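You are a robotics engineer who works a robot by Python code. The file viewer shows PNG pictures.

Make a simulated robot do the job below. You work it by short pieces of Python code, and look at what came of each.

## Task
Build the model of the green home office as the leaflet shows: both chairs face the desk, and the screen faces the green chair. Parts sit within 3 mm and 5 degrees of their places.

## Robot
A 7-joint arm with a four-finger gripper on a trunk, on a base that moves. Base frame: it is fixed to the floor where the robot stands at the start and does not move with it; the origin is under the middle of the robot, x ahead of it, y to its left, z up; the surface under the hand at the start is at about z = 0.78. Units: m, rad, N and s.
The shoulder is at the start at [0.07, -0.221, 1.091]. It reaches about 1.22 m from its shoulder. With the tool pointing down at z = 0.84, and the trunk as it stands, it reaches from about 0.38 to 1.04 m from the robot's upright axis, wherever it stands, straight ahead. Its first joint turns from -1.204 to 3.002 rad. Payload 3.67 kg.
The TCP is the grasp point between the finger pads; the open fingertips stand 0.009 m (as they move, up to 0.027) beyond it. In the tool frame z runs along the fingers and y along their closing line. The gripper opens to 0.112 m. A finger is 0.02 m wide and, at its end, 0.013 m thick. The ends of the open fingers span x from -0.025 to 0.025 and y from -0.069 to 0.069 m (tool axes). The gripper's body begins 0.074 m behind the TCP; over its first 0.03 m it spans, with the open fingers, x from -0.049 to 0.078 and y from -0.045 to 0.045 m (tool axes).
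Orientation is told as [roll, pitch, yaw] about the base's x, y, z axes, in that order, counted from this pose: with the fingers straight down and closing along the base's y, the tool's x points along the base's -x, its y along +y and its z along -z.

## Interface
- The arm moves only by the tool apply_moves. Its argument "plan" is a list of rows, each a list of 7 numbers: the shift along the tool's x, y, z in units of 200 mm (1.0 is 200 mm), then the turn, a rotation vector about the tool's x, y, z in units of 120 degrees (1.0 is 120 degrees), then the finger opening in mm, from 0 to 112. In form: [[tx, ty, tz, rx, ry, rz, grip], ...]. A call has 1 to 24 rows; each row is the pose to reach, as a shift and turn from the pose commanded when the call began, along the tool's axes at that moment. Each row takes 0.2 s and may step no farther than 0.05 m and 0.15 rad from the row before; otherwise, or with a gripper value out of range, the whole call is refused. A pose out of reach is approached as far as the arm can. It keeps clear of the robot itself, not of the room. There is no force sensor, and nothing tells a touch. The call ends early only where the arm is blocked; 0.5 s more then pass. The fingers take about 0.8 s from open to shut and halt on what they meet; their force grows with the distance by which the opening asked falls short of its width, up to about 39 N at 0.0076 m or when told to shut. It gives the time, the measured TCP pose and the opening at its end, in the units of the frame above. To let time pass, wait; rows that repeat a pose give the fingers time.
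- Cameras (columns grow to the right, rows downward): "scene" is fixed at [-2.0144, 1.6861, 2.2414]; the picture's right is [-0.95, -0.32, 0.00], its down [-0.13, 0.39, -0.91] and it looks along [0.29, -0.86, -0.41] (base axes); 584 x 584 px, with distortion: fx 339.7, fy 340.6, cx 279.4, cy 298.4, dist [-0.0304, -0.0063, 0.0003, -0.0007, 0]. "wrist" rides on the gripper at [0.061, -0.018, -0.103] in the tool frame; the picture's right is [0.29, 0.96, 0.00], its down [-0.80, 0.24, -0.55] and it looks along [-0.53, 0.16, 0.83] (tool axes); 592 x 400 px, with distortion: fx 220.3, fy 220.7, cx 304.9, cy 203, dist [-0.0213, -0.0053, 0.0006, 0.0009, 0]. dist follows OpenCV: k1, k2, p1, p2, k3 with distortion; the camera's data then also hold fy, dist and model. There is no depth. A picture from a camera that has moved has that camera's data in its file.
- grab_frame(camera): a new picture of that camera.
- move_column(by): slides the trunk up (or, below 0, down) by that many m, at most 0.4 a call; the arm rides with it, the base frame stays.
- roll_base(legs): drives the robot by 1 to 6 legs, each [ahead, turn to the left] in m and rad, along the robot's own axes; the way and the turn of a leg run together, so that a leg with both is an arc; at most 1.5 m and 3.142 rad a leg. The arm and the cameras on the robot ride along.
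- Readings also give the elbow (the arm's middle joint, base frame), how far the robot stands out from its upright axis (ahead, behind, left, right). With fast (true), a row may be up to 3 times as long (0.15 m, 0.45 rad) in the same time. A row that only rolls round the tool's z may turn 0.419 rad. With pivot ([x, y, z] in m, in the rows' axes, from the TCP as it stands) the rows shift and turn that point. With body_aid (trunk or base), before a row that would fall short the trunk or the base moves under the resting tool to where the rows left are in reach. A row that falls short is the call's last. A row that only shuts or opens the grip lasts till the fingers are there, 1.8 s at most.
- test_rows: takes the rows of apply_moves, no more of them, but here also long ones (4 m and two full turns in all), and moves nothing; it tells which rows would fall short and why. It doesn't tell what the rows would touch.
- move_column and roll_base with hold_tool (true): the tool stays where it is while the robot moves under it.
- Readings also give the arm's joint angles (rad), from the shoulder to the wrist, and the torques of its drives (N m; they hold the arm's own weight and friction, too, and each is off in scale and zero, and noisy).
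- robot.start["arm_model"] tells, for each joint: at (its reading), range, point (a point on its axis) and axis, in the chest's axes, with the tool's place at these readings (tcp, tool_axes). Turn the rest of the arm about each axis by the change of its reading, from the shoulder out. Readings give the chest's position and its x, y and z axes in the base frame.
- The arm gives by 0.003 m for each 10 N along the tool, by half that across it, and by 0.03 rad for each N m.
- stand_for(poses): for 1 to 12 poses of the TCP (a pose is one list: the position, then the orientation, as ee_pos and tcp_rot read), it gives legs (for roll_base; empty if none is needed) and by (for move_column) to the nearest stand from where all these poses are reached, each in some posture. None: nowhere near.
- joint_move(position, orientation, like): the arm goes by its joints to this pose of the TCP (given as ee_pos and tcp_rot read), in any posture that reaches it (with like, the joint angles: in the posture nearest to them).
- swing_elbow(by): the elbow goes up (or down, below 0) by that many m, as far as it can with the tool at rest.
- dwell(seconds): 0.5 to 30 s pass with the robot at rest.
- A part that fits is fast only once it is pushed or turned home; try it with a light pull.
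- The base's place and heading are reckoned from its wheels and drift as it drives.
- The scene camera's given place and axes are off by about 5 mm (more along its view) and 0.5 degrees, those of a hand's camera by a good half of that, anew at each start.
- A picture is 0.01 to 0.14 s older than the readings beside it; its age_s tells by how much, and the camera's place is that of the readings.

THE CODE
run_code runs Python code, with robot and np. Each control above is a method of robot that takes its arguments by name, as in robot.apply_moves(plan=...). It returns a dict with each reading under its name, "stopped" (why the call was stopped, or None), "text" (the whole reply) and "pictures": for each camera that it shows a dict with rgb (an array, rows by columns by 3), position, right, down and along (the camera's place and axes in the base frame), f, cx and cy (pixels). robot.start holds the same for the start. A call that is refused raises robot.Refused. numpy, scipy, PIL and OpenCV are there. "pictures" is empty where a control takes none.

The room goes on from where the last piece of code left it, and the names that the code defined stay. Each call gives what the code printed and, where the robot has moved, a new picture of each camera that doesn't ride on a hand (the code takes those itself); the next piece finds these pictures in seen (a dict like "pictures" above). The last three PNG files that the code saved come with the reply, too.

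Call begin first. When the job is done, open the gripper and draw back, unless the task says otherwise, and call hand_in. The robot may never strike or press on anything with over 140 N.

Request:
begin()

```text
The code runs in /workdir/runs/start0.
time: 0.0
ee_pos: [0.4587, -0.5735, 1.0872]
tcp_rot: [0.001, 0.0, 0.0]
gripper_width: 0.112
joint angles: [1.824, 1.655, 1.815, 2.087, -1.328, -2.011, 0.483]
joint torques: [18.72, -7.37, 12.28, -2.85, -0.12, -0.04, 0.03]
elbow: [0.061, -0.7411, 1.097]
trunk travel left (down, up): [-0.539, 0.301]
robot x, y, heading: [-0.0006, -0.0013, 0.002]
stands out: [0.522, 0.28, 0.3, 0.822]
chest position: [-0.0007, -0.0009, 1.0917]
chest axes: [[1.0, 0.0, -0.0001], [0.0, 1.0, 0.0008], [0.0001, -0.0008, 1.0]]
at 0 s; pictures: scene
```

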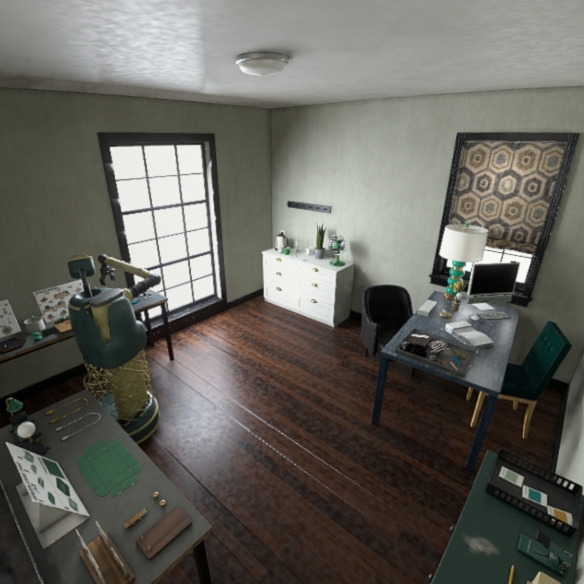

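```python
import json
print({k:v for k,v in robot.start.items() if k not in('pictures','text')})
from PIL import Image
for c,p in robot.start['pictures'].items():
    print(c,{k:v for k,v in p.items() if k!='rgb'})
r=robot.grab_frame(camera='wrist')
print(r['text'])
p=r['pictures']['wrist']
print({k:v for k,v in p.items() if k!='rgb'})
Image.fromarray(p['rgb']).save('w.png')
s=robot.start['pictures']['scene']['rgb']
Image.fromarray(s[250:584,0:260]).resize((1040,1336),Image.LANCZOS).save('s.png')
```

```text
{'stopped': None, 'time': 0.0, 'ee_pos': [0.4587, -0.5735, 1.0872], 'tcp_rot': [0.001, 0.0, 0.0], 'gripper_width': 0.112, 'joint angles': [1.824, 1.655, 1.815, 2.087, -1.328, -2.011, 0.483], 'joint torques': [18.72, -7.37, 12.28, -2.85, -0.12, -0.04, 0.03], 'elbow': [0.061, -0.7411, 1.097], 'trunk travel left (down, up)': [-0.539, 0.301], 'robot x, y, heading': [-0.0006, -0.0013, 0.002], 'stands out': [0.522, 0.28, 0.3, 0.822], 'chest position': [-0.0007, -0.0009, 1.0917], 'chest axes': [[1.0, 0.0, -0.0001], [0.0, 1.0, 0.0008], [0.0001, -0.0008, 1.0]], 'arm_model': {'at': [1.82439, 1.65387, 1.81567, 2.08706, -1.3282, -2.0101, 0.48415], 'range': [[-1.15192, 2.96706], [-0.40143, 2.56563], [-2.56563, 2.56563], [0.03491, 2.51327], [-2.86234, 2.86234], [-2.00713, 2.00713], [-3.00197, 3.00197]], 'point': [[0.0698, -0.1353, 0.0002], [0.0698, -0.2206, 0.0003], [0.0573, -0.3761, -0.0029], [0.0601, -0.7418, 0.0073], [0.1963, -0.7101, 0.0806], [0.4576, -0.5723, 0.2193], [0.4576, -0.5723, 0.1643]], 'axis': [[0.0, -1.0, 0.0008], [0.251, -0.0008, -0.968], [-0.0803, -0.9966, -0.02], [-0.4774, 0.0208, 0.8784], [0.8006, 0.4222, 0.4251], [0.4661, -0.8847, 0.0008], [0.0003, -0.0008, -1.0]], 'slides': [False, False, False, False, False, False, False], 'tcp': [0.4577, -0.5724, -0.0022],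 'tool_axes': [[-1.0, -0.0007, -0.0003], [-0.0007, 1.0, -0.0008], [0.0003, -0.0008, -1.0]]}}
scene {'position': array([-2.0144,  1.6861,  2.2414]), 'right': array([-0.9468, -0.3218,  0.    ]), 'down': array([-0.1316,  0.3872, -0.9126]), 'along': array([ 0.2937, -0.864 , -0.4089]), 'f': 339.7, 'cx': 279.4, 'cy': 298.4, 'fy': 340.6, 'dist': array([-0.0304, -0.0063,  0.0003, -0.0007,  0.    ]), 'model': 'radial', 'age_s': 0.096}
wrist {'position': array([ 0.3966, -0.5919,  1.1911]), 'right': array([-2.880e-01,  9.576e-01,  8.000e-04]), 'down': array([0.7979, 0.2396, 0.5532]), 'along': array([ 0.5296,  0.16  , -0.833 ]), 'f': 220.3, 'cx': 304.9, 'cy': 203.0, 'fy': 220.7, 'dist': array([-0.0213, -0.0053,  0.0006,  0.0009,  0.    ]), 'model': 'radial', 'age_s': 0.073}
taken
{'position': array([ 0.3966, -0.5919,  1.1911]), 'right': array([-2.880e-01,  9.576e-01,  8.000e-04]), 'down': array([0.7979, 0.2396, 0.5532]), 'along': array([ 0.5296,  0.16  , -0.833 ]), 'f': 220.3, 'cx': 304.9, 'cy': 203.0, 'fy': 220.7, 'dist': array([-0.0213, -0.0053,  0.0006,  0.0009,  0.    ]), 'model': 'radial', 'age_s': 0.073}
at 0 s; pictures: w.png, s.png
```

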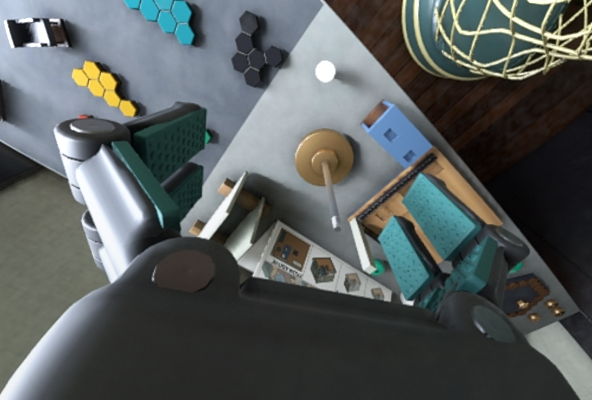

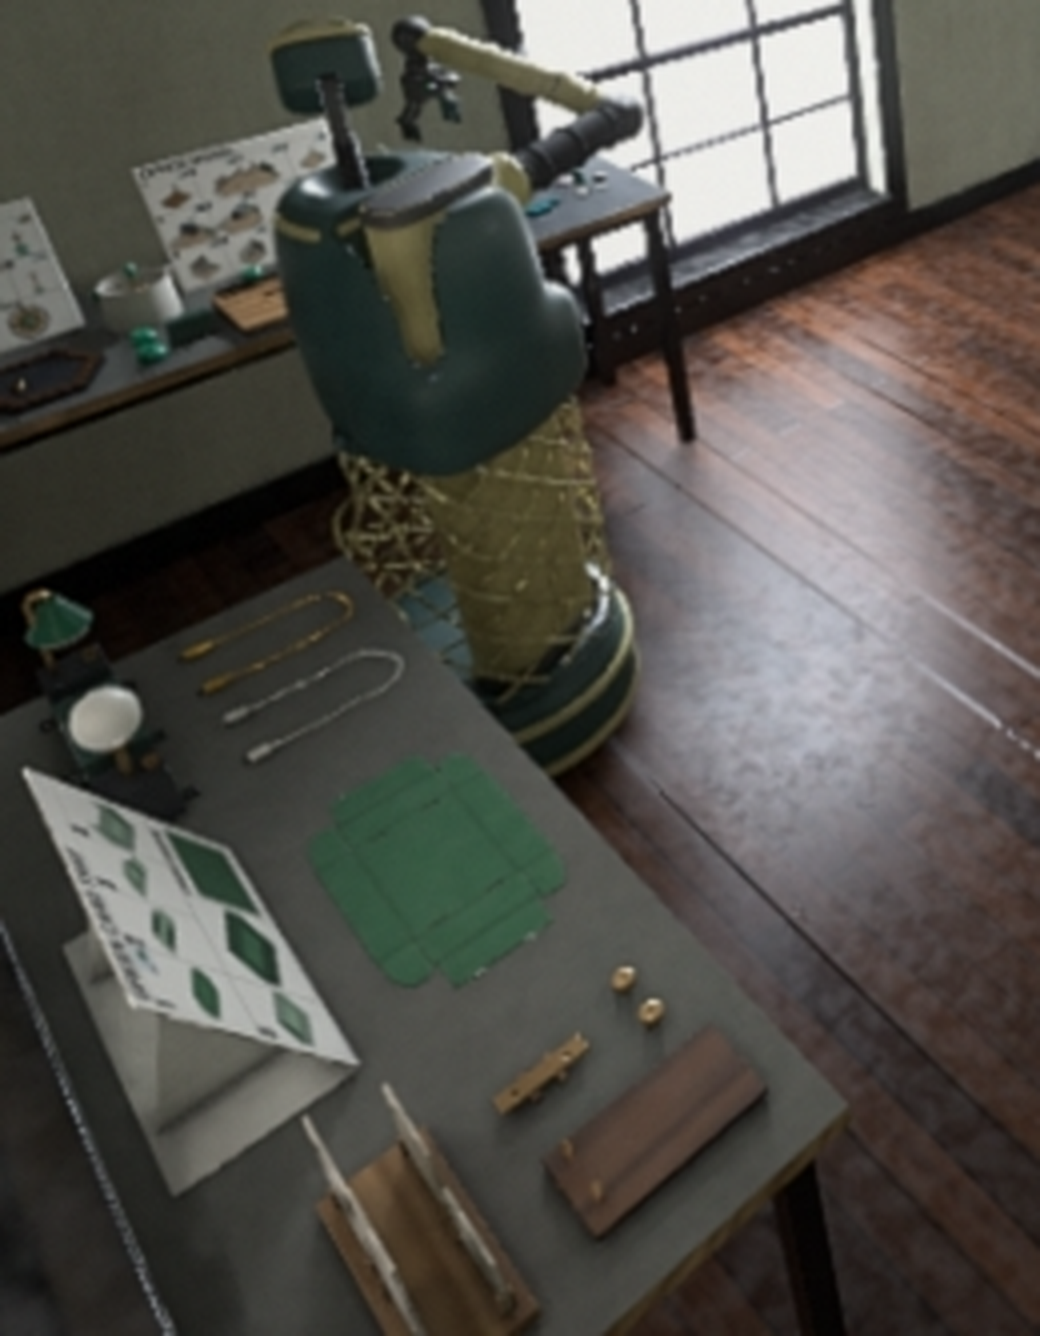

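```python
import cv2, pickle, os
from scipy.spatial.transform import Rotation as Rot
R0=np.diag([-1.,1,-1])
def rpy2R(rpy): return Rot.from_euler('xyz',rpy).as_matrix()@R0
def R2rpy(R): return Rot.from_matrix(R@R0.T).as_euler('xyz')
S={'last':robot.start,'grip':112}
def upd(r):
    if 'ee_pos' in r: S['last']=r
    return r
def pose():
    r=S['last']; return np.array(r['ee_pos']),rpy2R(r['tcp_rot'])
def rows_to(p,R,grip=None,step=0.04,astep=0.12,p0=None,R0_=None):
    if p0 is None: p0,R0_=pose()
    g=S['grip'] if grip is None else grip
    d=R0_.T@(np.array(p)-p0); rv=Rot.from_matrix(R0_.T@R).as_rotvec()
    n=int(max(1,np.ceil(np.linalg.norm(d)/step),np.ceil(np.linalg.norm(rv)/astep)))
    return [list(d*k/n/0.2)+list(rv*k/n/np.radians(120))+[g] for k in range(1,n+1)]
def goto(p,R=None,grip=None,step=0.04,astep=0.12,verbose=True,**kw):
    if R is None: R=pose()[1]
    R=np.array(R)
    if R.shape==(3,): R=rpy2R(R)
    if grip is not None: S['grip']=grip
    for it in range(6):
        rows=rows_to(p,R,None,step,astep)
        r=upd(robot.apply_moves(plan=[[float(x) for x in q] for q in rows[:24]],**kw))
        if r['stopped'] or len(rows)<=24: break
    pp,RR=pose()
    if verbose or r['stopped']: print('at',np.round(pp,4),np.round(r['tcp_rot'],3),'err mm',np.round((pp-p)*1000,1),'deg',round(np.degrees(Rot.from_matrix(RR@R.T).magnitude()),2),'w',r['gripper_width'],'stop',r['stopped'])
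    return r
def test(p,R):
    R=np.array(R)
    if R.shape==(3,): R=rpy2R(R)
    rows=rows_to(p,R,None,0.1,0.3)
    return robot.test_rows(plan=[[float(x) for x in q] for q in rows])['text']
PICS={}
def snap(name,scale=2,save=True):
    r=robot.grab_frame(camera='wrist'); p=dict(r['pictures']['wrist'])
    p['tcp']=pose(); PICS[name]=p
    if save:
        im=Image.fromarray(p['rgb']).rotate(180)
        im.resize((592*scale,400*scale),Image.LANCZOS).save(name+'.png')
    return p
print(test([0.42,-0.15,1.12],[0,0,0]))
goto([0.42,-0.3,1.12],[0,0,0]); snap('a1')
goto([0.42,-0.05,1.12],[0,0,0]); snap('a2')
print(S['last']['text'])
```

```text
every row is in reach
at [ 0.4217 -0.3002  1.1204] [0.001 0.    0.   ] err mm [ 1.7 -0.2  0.4] deg 0.06 w 0.112 stop None
at [ 0.4171 -0.0471  1.1204] [0.001 0.    0.   ] err mm [-2.9  2.9  0.4] deg 0.06 w 0.112 stop None
time: 4.5
ee_pos: [0.4171, -0.0471, 1.1204]
tcp_rot: [0.001, 0.0, 0.0]
gripper_width: 0.112
joint angles: [1.97, 0.679, 1.805, 2.334, -1.007, -1.688, 1.726]
joint torques: [44.59, -3.33, 10.41, -7.73, -0.2, 0.09, 0.0]
elbow: [0.4594, -0.5222, 1.2657]
joints allow a turn about the tool's z of: [1.92, -4.887]
trunk travel left (down, up): [-0.539, 0.301]
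robot x, y, heading: [-0.0006, -0.0013, 0.002]
stands out: [0.552, 0.28, 0.3, 0.606]
chest position: [0.0007, -0.0002, 1.0919]
chest axes: [[1.0, -0.0002, -0.0001], [0.0002, 1.0, 0.0007], [0.0001, -0.0007, 1.0]]
at 5 s; pictures: scene, a1.png, a2.png
```

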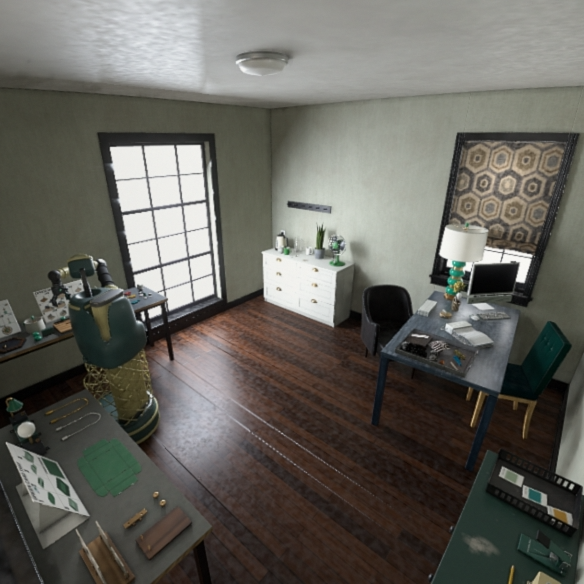

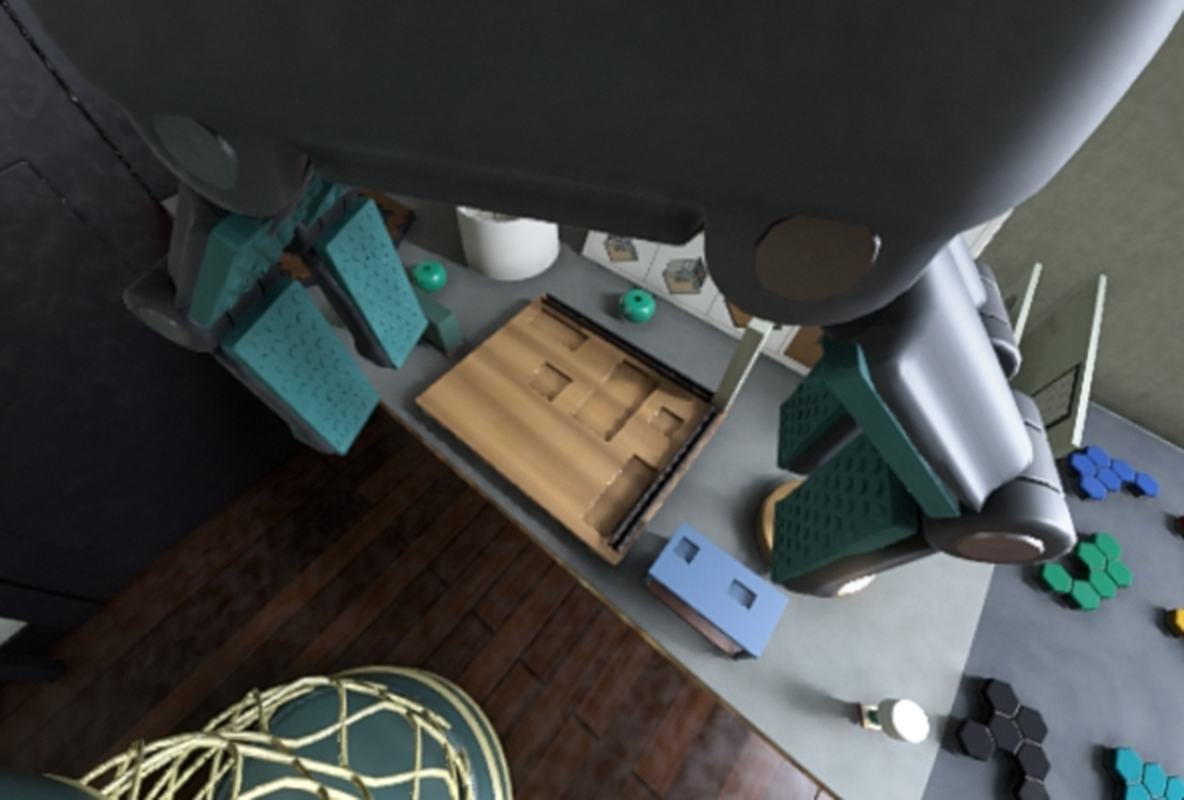

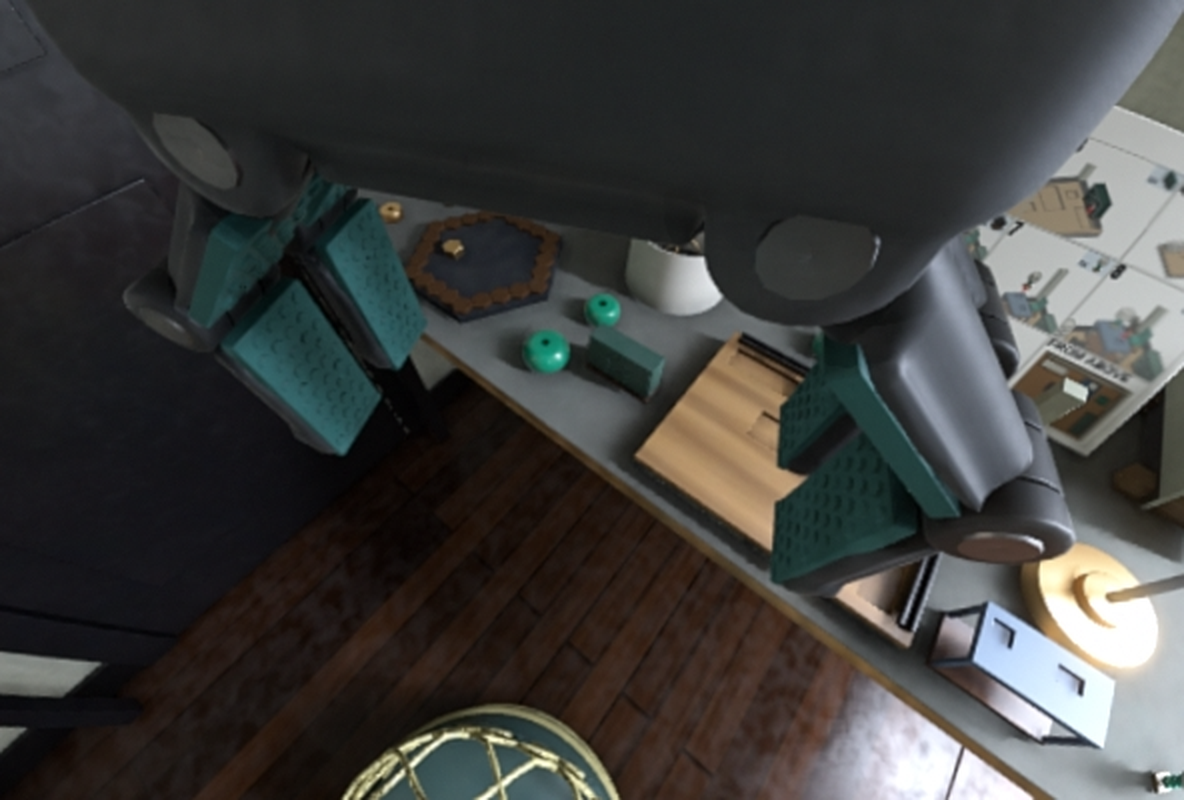

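```python
def KD(p): return np.array([[p['f'],0,p['cx']],[0,p['fy'],p['cy']],[0,0,1.]]),np.array(p['dist'],float)
def camR(p):
    M=np.array([p['right'],p['down'],p['along']]).T
    u,s,vt=np.linalg.svd(M); return u@vt
def proj(p,X):
    X=np.array(X,float); sh=X.shape[:-1]
    c=(X.reshape(-1,3)-p['position'])@camR(p)
    z=c[:,2]; x=c[:,0]/np.maximum(z,1e-6); y=c[:,1]/np.maximum(z,1e-6)
    k1,k2,p1,p2,k3=p['dist']; r2=x*x+y*y; f=1+k1*r2+k2*r2*r2
    u=p['f']*(x*f+2*p1*x*y+p2*(r2+2*x*x))+p['cx']; v=p['fy']*(y*f+p1*(r2+2*y*y)+2*p2*x*y)+p['cy']
    bad=(z<=0)|(r2>4.2); u[bad]=-999; v[bad]=-999
    return np.stack([u,v],-1).reshape(sh+(2,))
def ray(p,uv):
    K,D=KD(p)
    n=cv2.undistortPointsIter(np.array(uv,float).reshape(-1,1,2),K,D,None,None,(3,50,1e-9)).reshape(-1,2)
    d=np.c_[n,np.ones(len(n))]@camR(p).T
    return d/np.linalg.norm(d,axis=1,keepdims=True)
def onz(p,uv,z):
    d=ray(p,uv); t=(z-p['position'][2])/d[:,2]; return p['position']+d*t[:,None]
def U(x,y,s=2): # from displayed (rotated, scaled) to raw pixel
    return (591-((x+.5)/s-.5),399-((y+.5)/s-.5))
def tri(obs):
    A=np.zeros((3,3));b=np.zeros(3);L=[]
    for p,uv in obs:
        d=ray(p,[uv])[0];M=np.eye(3)-np.outer(d,d);A+=M;b+=M@p['position'];L.append((M,p['position']))
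    X=np.linalg.solve(A,b); return X,[round(1000*np.linalg.norm(M@(X-o)),1) for M,o in L]
def plane_img(p,O,ex,ey,w,h,res):
    # pixel (i,j): O+ex*i*res+ey*j*res
    i,j=np.meshgrid(np.arange(w),np.arange(h))
    X=np.array(O)+i[...,None]*res*np.array(ex)+j[...,None]*res*np.array(ey)
    uv=proj(p,X).astype(np.float32)
    return cv2.remap(p['rgb'],uv[...,0],uv[...,1],cv2.INTER_CUBIC)
def ortho(p,x0,x1,y0,y1,z,res=0.001,grid=0.05):
    # up = +x, left=+y
    w=int((y1-y0)/res);h=int((x1-x0)/res)
    im=plane_img(p,[x1,y1,z],[0,-1,0],[-1,0,0],w,h,res).copy()
    if grid:
        for x in np.arange(np.ceil(x0/grid)*grid,x1,grid):
            j=int(round((x1-x)/res)); cv2.line(im,(0,j),(12,j),(255,0,0),1); cv2.putText(im,'%.2f'%x,(14,j+4),0,0.4,(255,255,0),1)
            for y in np.arange(np.ceil(y0/grid)*grid,y1,grid):
                cv2.drawMarker(im,(int(round((y1-y)/res)),j),(255,0,0),cv2.MARKER_CROSS,5,1)
        for y in np.arange(np.ceil(y0/grid)*grid,y1,grid):
            i=int(round((y1-y)/res)); cv2.putText(im,'%.2f'%y,(i-15,14),0,0.4,(255,255,0),1)
    return im
def sv(im,n): Image.fromarray(im).save(n+'.png')
PICS['a0']=dict(p)
for n in ['a0','a1','a2']: sv(ortho(PICS[n],0.2,1.0,-0.9,0.3,0.78),'o'+n)
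print(tri([(PICS['a1'],U(417,400)),(PICS['a2'],U(636,456))]))
print(tri([(PICS['a1'],U(684,524)),(PICS['a2'],U(989,602))]))
print(tri([(PICS['a1'],U(808,373)),(PICS['a2'],U(1087,455))]))
```

```text
(array([ 0.56734048, -0.07108509,  0.8037162 ]), [np.float64(0.0), np.float64(0.0)])
(array([ 0.50235739, -0.37870269,  0.83748682]), [np.float64(1.1), np.float64(1.1)])
(array([ 0.64999997, -0.46017527,  0.88610818]), [np.float64(8.7), np.float64(8.7)])
at 5 s; pictures: oa0.png, oa1.png, oa2.png
```

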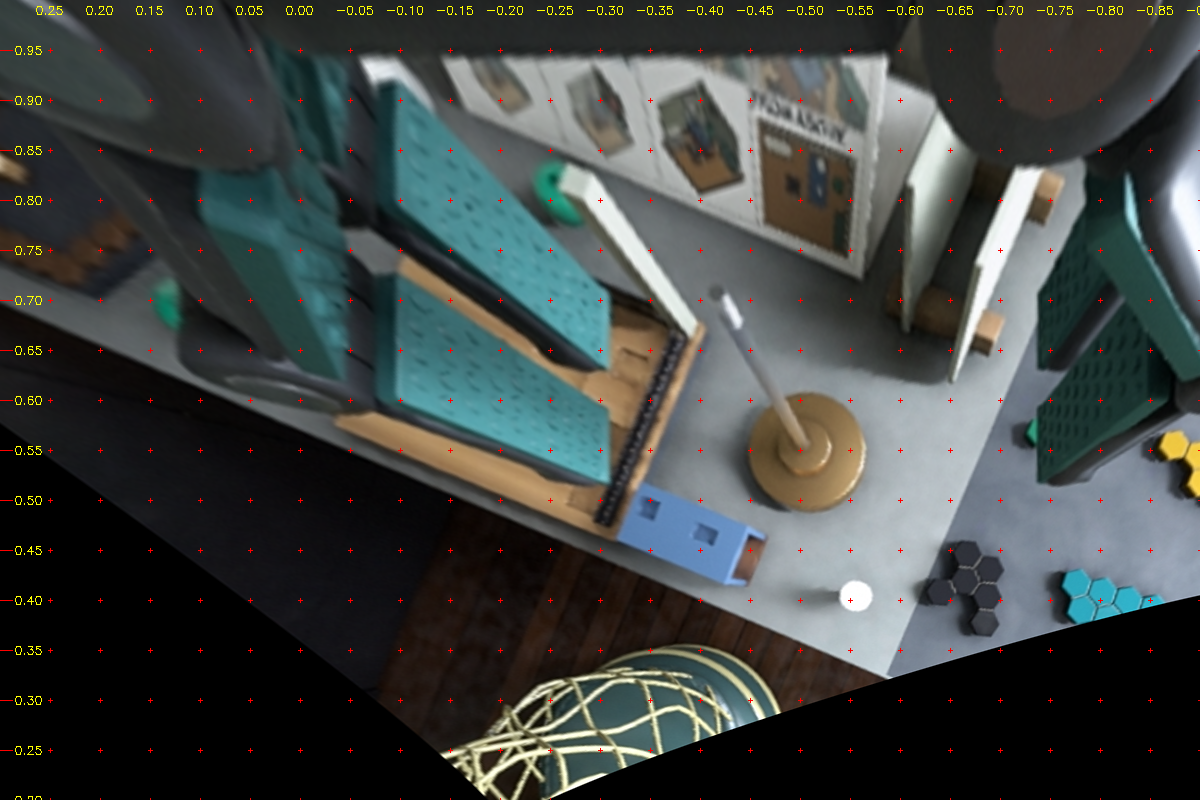

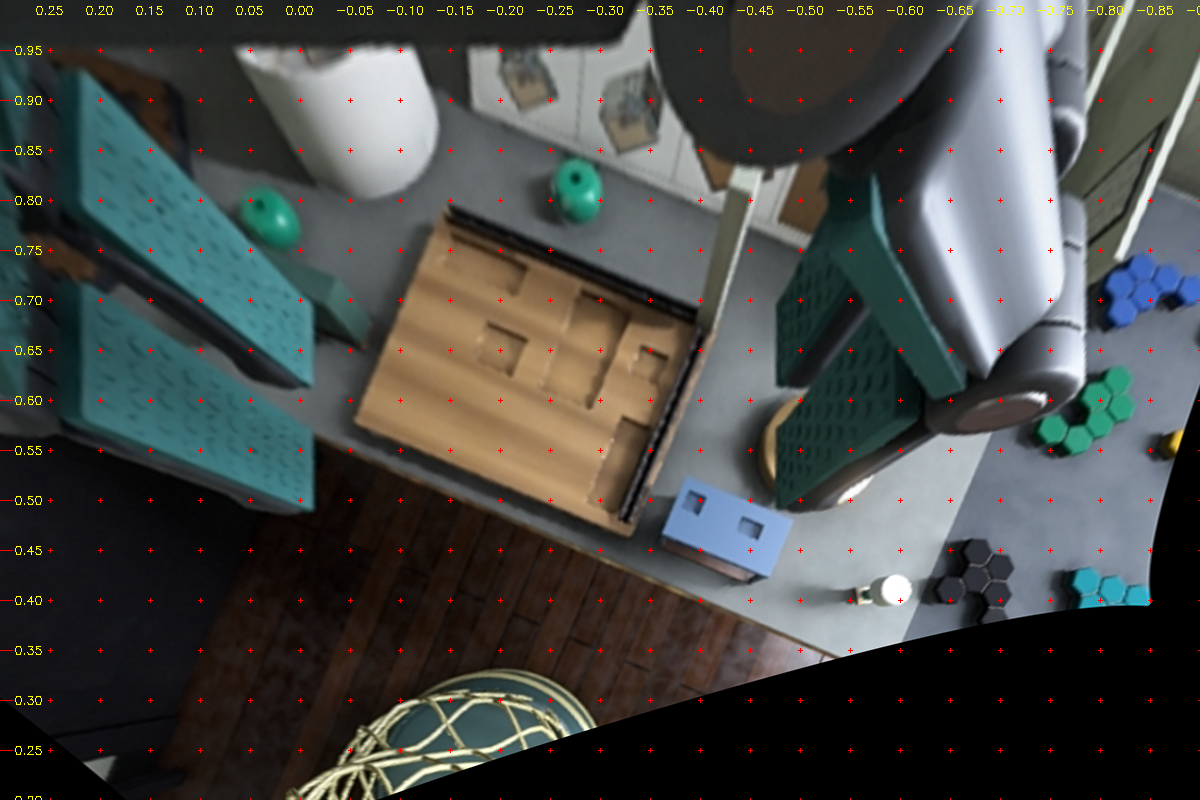

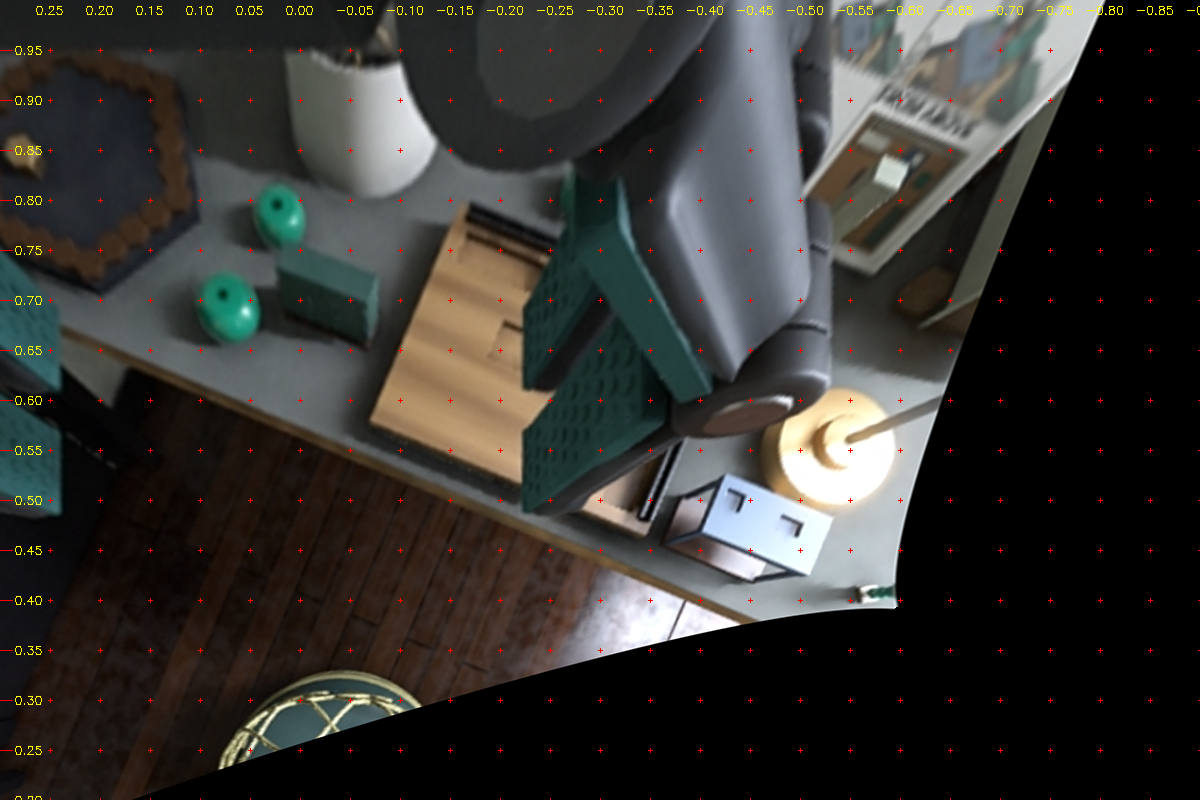

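```python
pp=PICS['a2']; tp,tR=pp['tcp']
CAM_T=tR.T@(pp['position']-tp); CAM_R=tR.T@camR(pp)
print(CAM_T,CAM_R.T)
def look_pose(cpos,target,yaw=None,up_deg=15):
    # camera at cpos; target appears up_deg above the axis in raw picture; raw-down horizontal dir has heading yaw
    f=np.array(target,float)-cpos; f/=np.linalg.norm(f)
    if yaw is None: yaw=np.arctan2(f[1],f[0])
    right=np.array([-np.sin(yaw),np.cos(yaw),0]); right-=f*(right@f); right/=np.linalg.norm(right)
    down=np.cross(f,right)
    a=np.radians(up_deg); along=f*np.cos(a)+down*np.sin(a); down=np.cross(along,right)
    Rc=np.array([right,down,along]).T; R=Rc@CAM_R.T
    return np.array(cpos)-R@CAM_T,R
P,R=look_pose(np.array([0.62,-0.27,1.14]),[0.87,-0.38,0.88]); print(P,R2rpy(R)); print(test(P,R))
goto(P,R); snap('l1')
```

```text
[ 0.0605     -0.01839639 -0.10361845] [[ 2.87989809e-01  9.57633464e-01  1.33908042e-04]
 [-7.97029332e-01  2.39768721e-01 -5.54306057e-01]
 [-5.30854136e-01  1.59527767e-01  8.32312908e-01]]
[ 0.71546483 -0.31177784  1.07773815] [ 0.15048697 -0.46209287 -0.74206577]
every row is in reach
at [ 0.7151 -0.314   1.0789] [ 0.142 -0.457 -0.738] err mm [-0.4 -2.2  1.2] deg 0.52 w 0.112 stop None
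at 7 s; pictures: scene, l1.png
```

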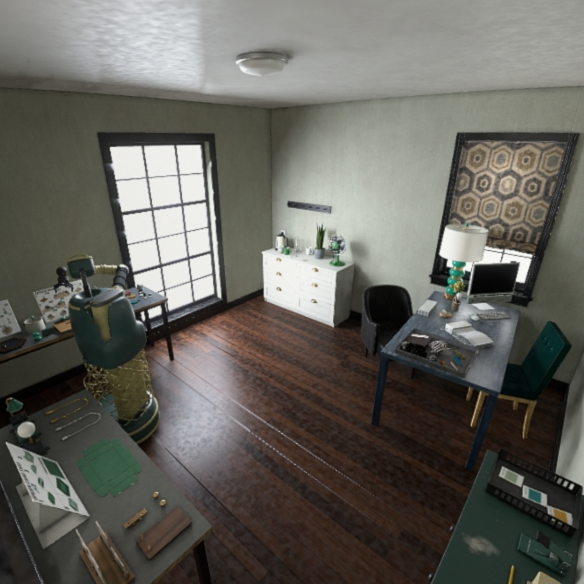

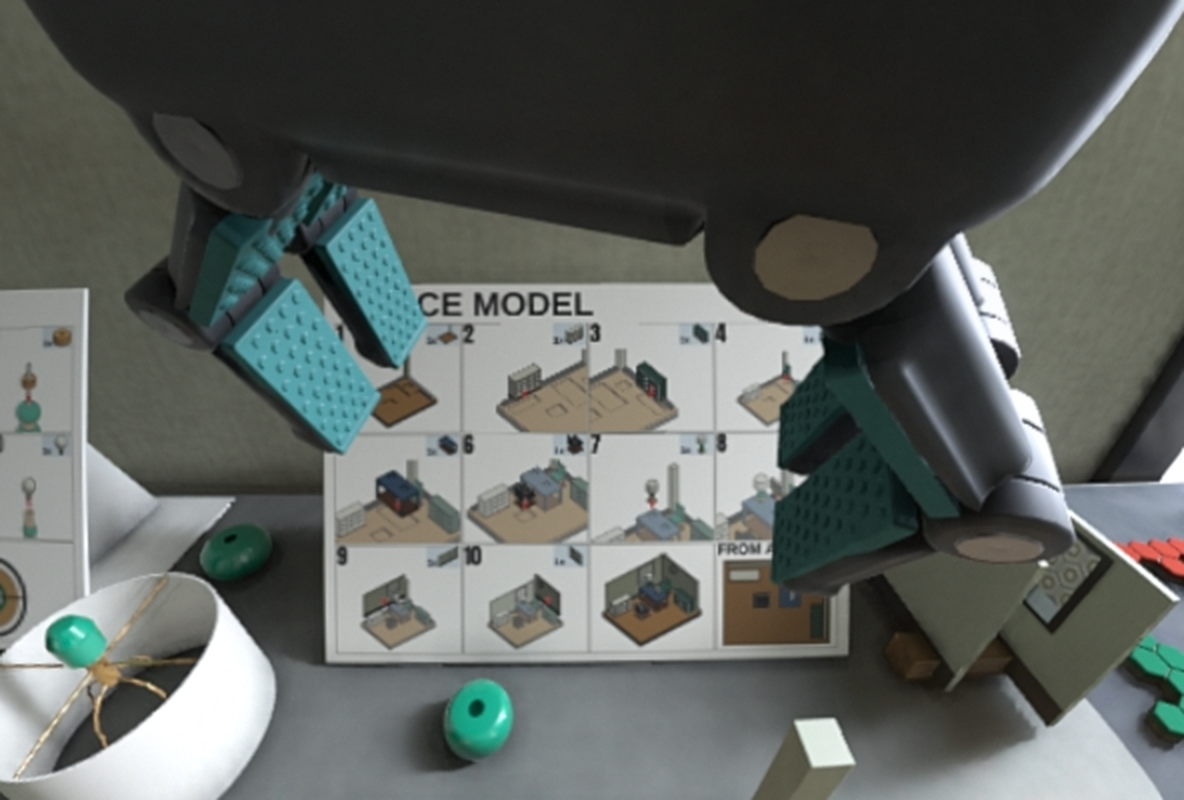

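```python
l=PICS['l1']
print(l['position'],l['along'])
BR,e=tri([(l,U(848,656)),(PICS['a2'],U(1087,455))]);print(BR,e)
BL,e=tri([(l,U(326,662)),(PICS['a1'],U(583,254))]);print(BL,e)
print(tri([(l,U(824,742)),(PICS['a1'],U(760,325)),(PICS['a2'],U(1075,390))]))
print(tri([(l,U(476,708)),(PICS['a1'],U(638,297))]))
# plane
ex=(BR-BL); print(np.linalg.norm(ex), np.degrees(np.arctan2(ex[1],ex[0])))
ex[2]=0; ex/=np.linalg.norm(ex)
d=ray(l,[U(324,283)])[0]; t=((BL-l['position'])@ex)/(d@ex); TL=l['position']+t*d; print(TL,np.linalg.norm(TL-BL))
print(tri([(l,U(848,283)),(PICS['a2'],U(1230,150))]))
```

```text
[ 0.6187 -0.2716  1.1406] [ 0.8007 -0.3538 -0.4834]
[ 0.70931255 -0.54812093  0.8016056 ] [np.float64(1.3), np.float64(1.3)]
[ 0.8655309  -0.18003199  0.80250133] [np.float64(2.1), np.float64(2.1)]
(array([ 0.65300973, -0.39718565,  0.94197139]), [np.float64(2.6), np.float64(1.9), np.float64(1.4)])
(array([ 0.78055269, -0.2772504 ,  0.82220955]), [np.float64(2.2), np.float64(2.2)])
0.3998680330236122 -112.99655309322866
[ 0.98975032 -0.23275118  1.05345553] 0.28493470387242503
(array([ 0.65800435, -0.32986976,  1.12712103]), [np.float64(2.0), np.float64(2.0)])
at 7 s; pictures: none, as the robot has not moved
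```

```python
ey=(TL-BL)/np.linalg.norm(TL-BL); nrm=np.cross(ex,ey); print(nrm)
YAW=np.radians(-23)
def leaf(a,b): return BL+ex*a+ey*b
def leafimg(p,a0,a1,b0,b1,res=0.00025):
    return plane_img(p,leaf(a0,b1),ex,-ey,int((a1-a0)/res),int((b1-b0)/res),res)
for i,a in enumerate([0.10,0.2,0.30]):
    T=leaf(a,0.185); C=T+nrm*0.185+ey*0.02
    P,R=look_pose(C,T,yaw=YAW,up_deg=12); print(np.round(C,3),np.round(P,3)); goto(P,R); q=snap('l2%d'%i,save=False)
    sv(leafimg(q,a-0.12,a+0.12,0.08,0.27,0.0002),'L%d'%i)
```

```text
[-0.81074874  0.34408486  0.47359485]
[ 0.766 -0.246  1.071] [ 0.867 -0.289  1.02 ]
at [ 0.8676 -0.2884  1.0209] [ 0.195 -0.568 -0.753] err mm [0.2 0.9 1. ] deg 0.34 w 0.112 stop None
[ 0.727 -0.338  1.071] [ 0.828 -0.381  1.02 ]
at [ 0.8296 -0.3841  1.017 ] [ 0.195 -0.568 -0.753] err mm [ 1.2 -2.8 -2.9] deg 0.34 w 0.112 stop None
[ 0.688 -0.43   1.071] [ 0.789 -0.473  1.02 ]
at [ 0.7863 -0.4722  1.0224] [ 0.191 -0.561 -0.746] err mm [-3.   1.2  2.5] deg 0.21 w 0.112 stop None
at 13 s; pictures: scene, L0.png, L1.png, L2.png
```

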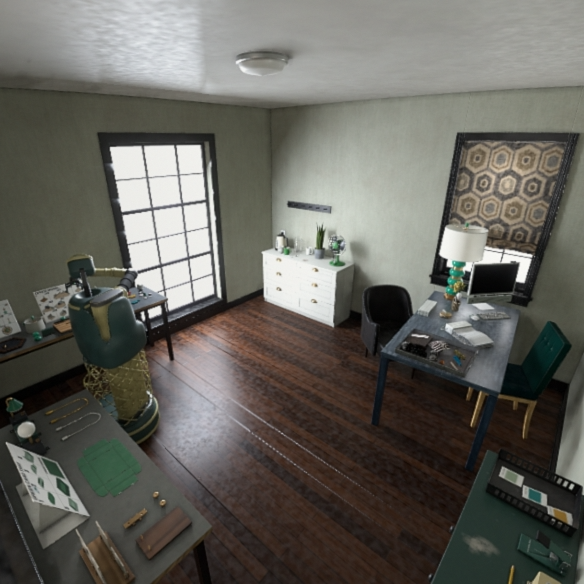

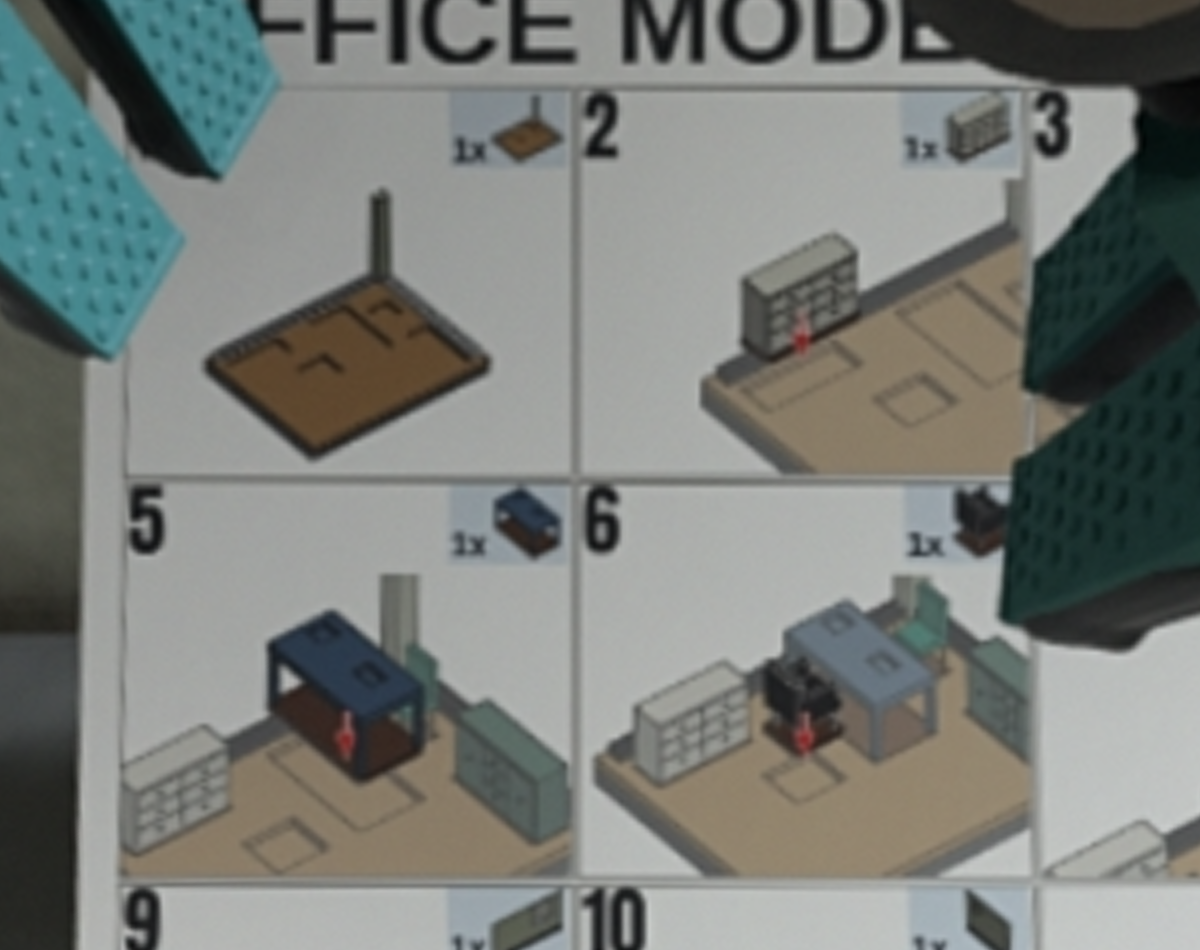

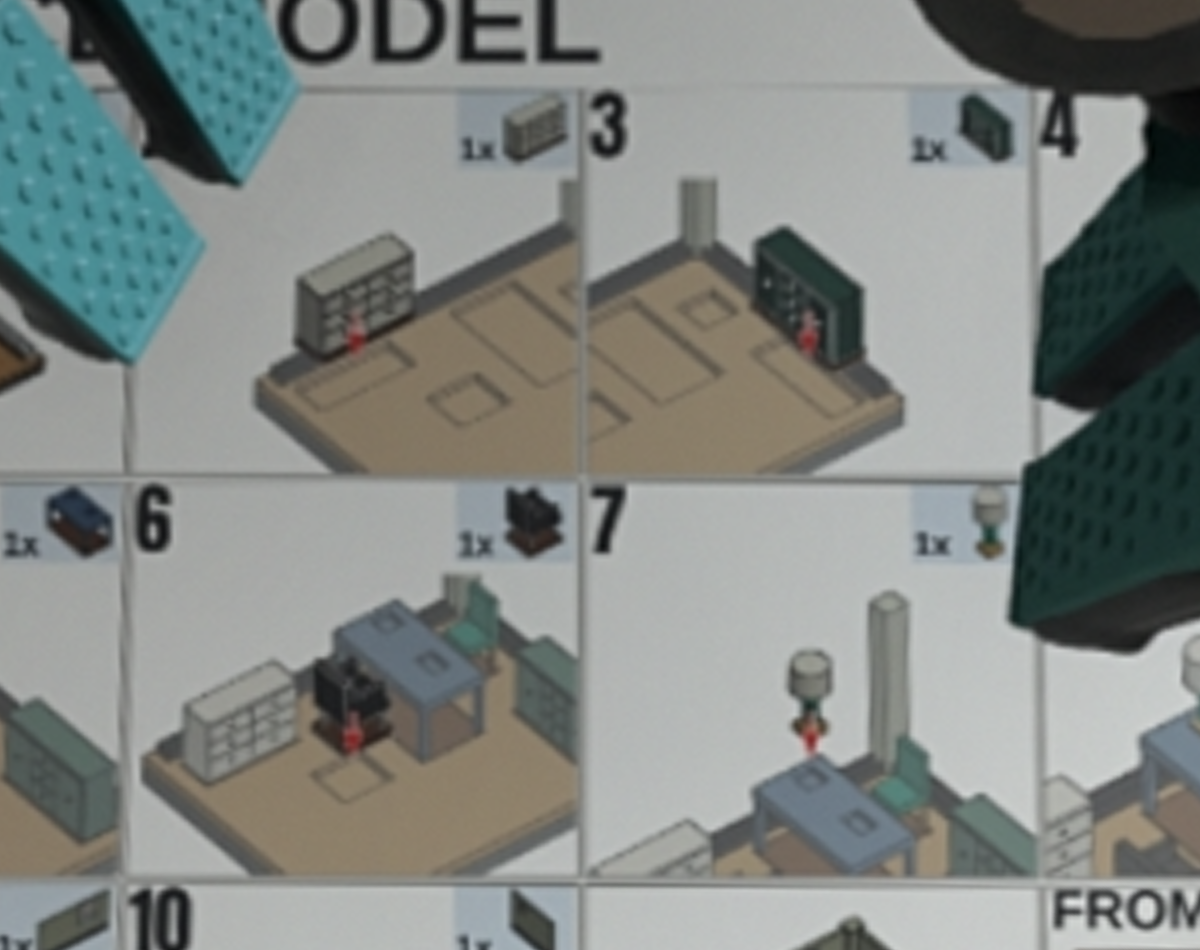

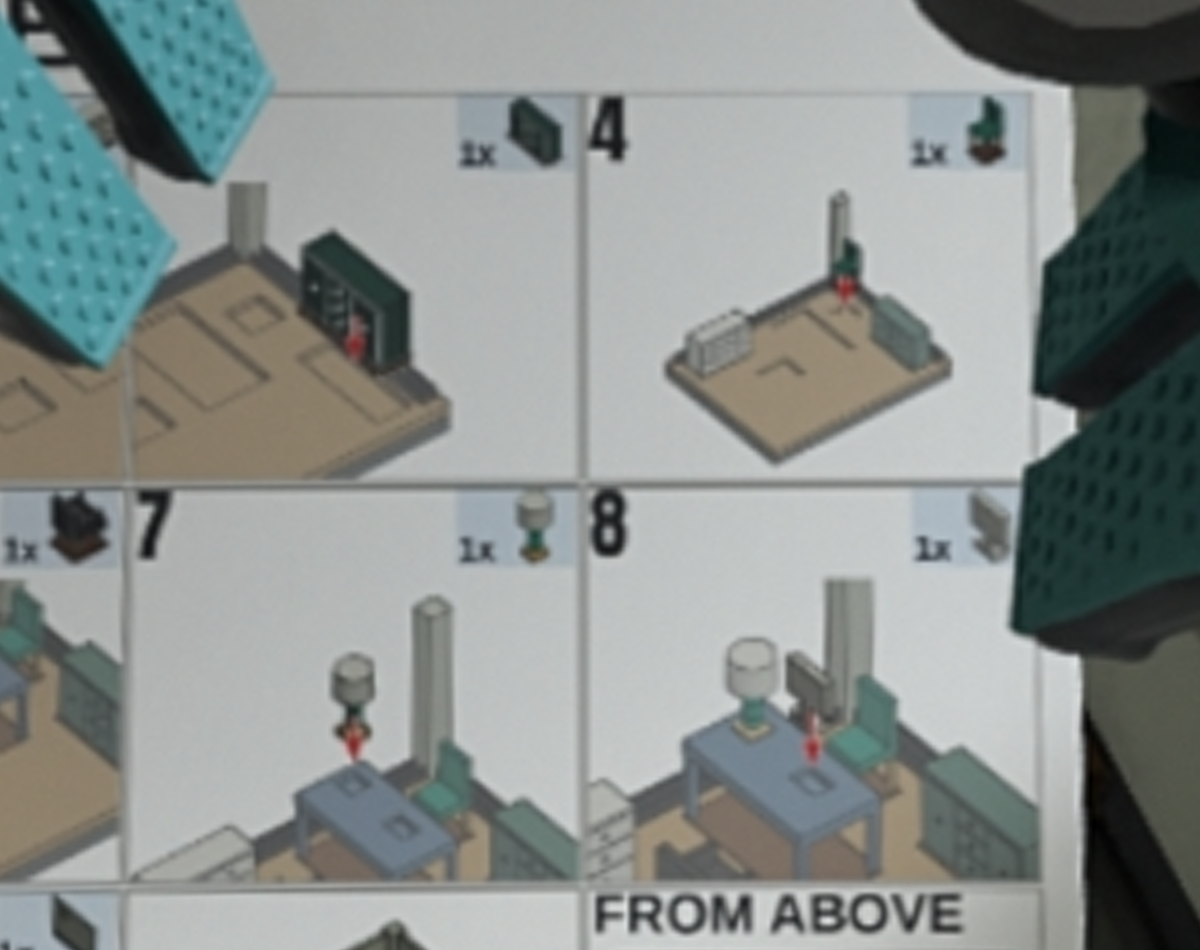

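```python
for i,a in list(enumerate([0.10,0.2,0.31]))[::-1]:
    T=leaf(a,0.14); C=T+nrm*0.18+ey*0.02
    P,R=look_pose(C,T,yaw=YAW,up_deg=12); print(np.round(C,3),np.round(P,3)); goto(P,R); q=snap('l3%d'%i,save=False)
    sv(leafimg(q,a-0.11,a+0.11,0.0,0.18,0.00018),'L%d'%i)
```

```text
[ 0.668 -0.433  1.029] [ 0.77  -0.476  0.978]
at [ 0.7735 -0.4757  0.9774] [ 0.191 -0.561 -0.746] err mm [ 3.8  0.2 -0.2] deg 0.17 w 0.112 stop None
[ 0.711 -0.332  1.029] [ 0.813 -0.375  0.978]
at [ 0.8129 -0.3761  0.9786] [ 0.186 -0.559 -0.746] err mm [ 0.2 -1.5  1. ] deg 0.22 w 0.112 stop None
[ 0.75  -0.24   1.029] [ 0.852 -0.283  0.978]
at [ 0.8527 -0.2824  0.9794] [ 0.196 -0.56  -0.751] err mm [1.  0.2 1.8] deg 0.29 w 0.112 stop None
at 17 s; pictures: scene, L2.png, L1.png, L0.png
```

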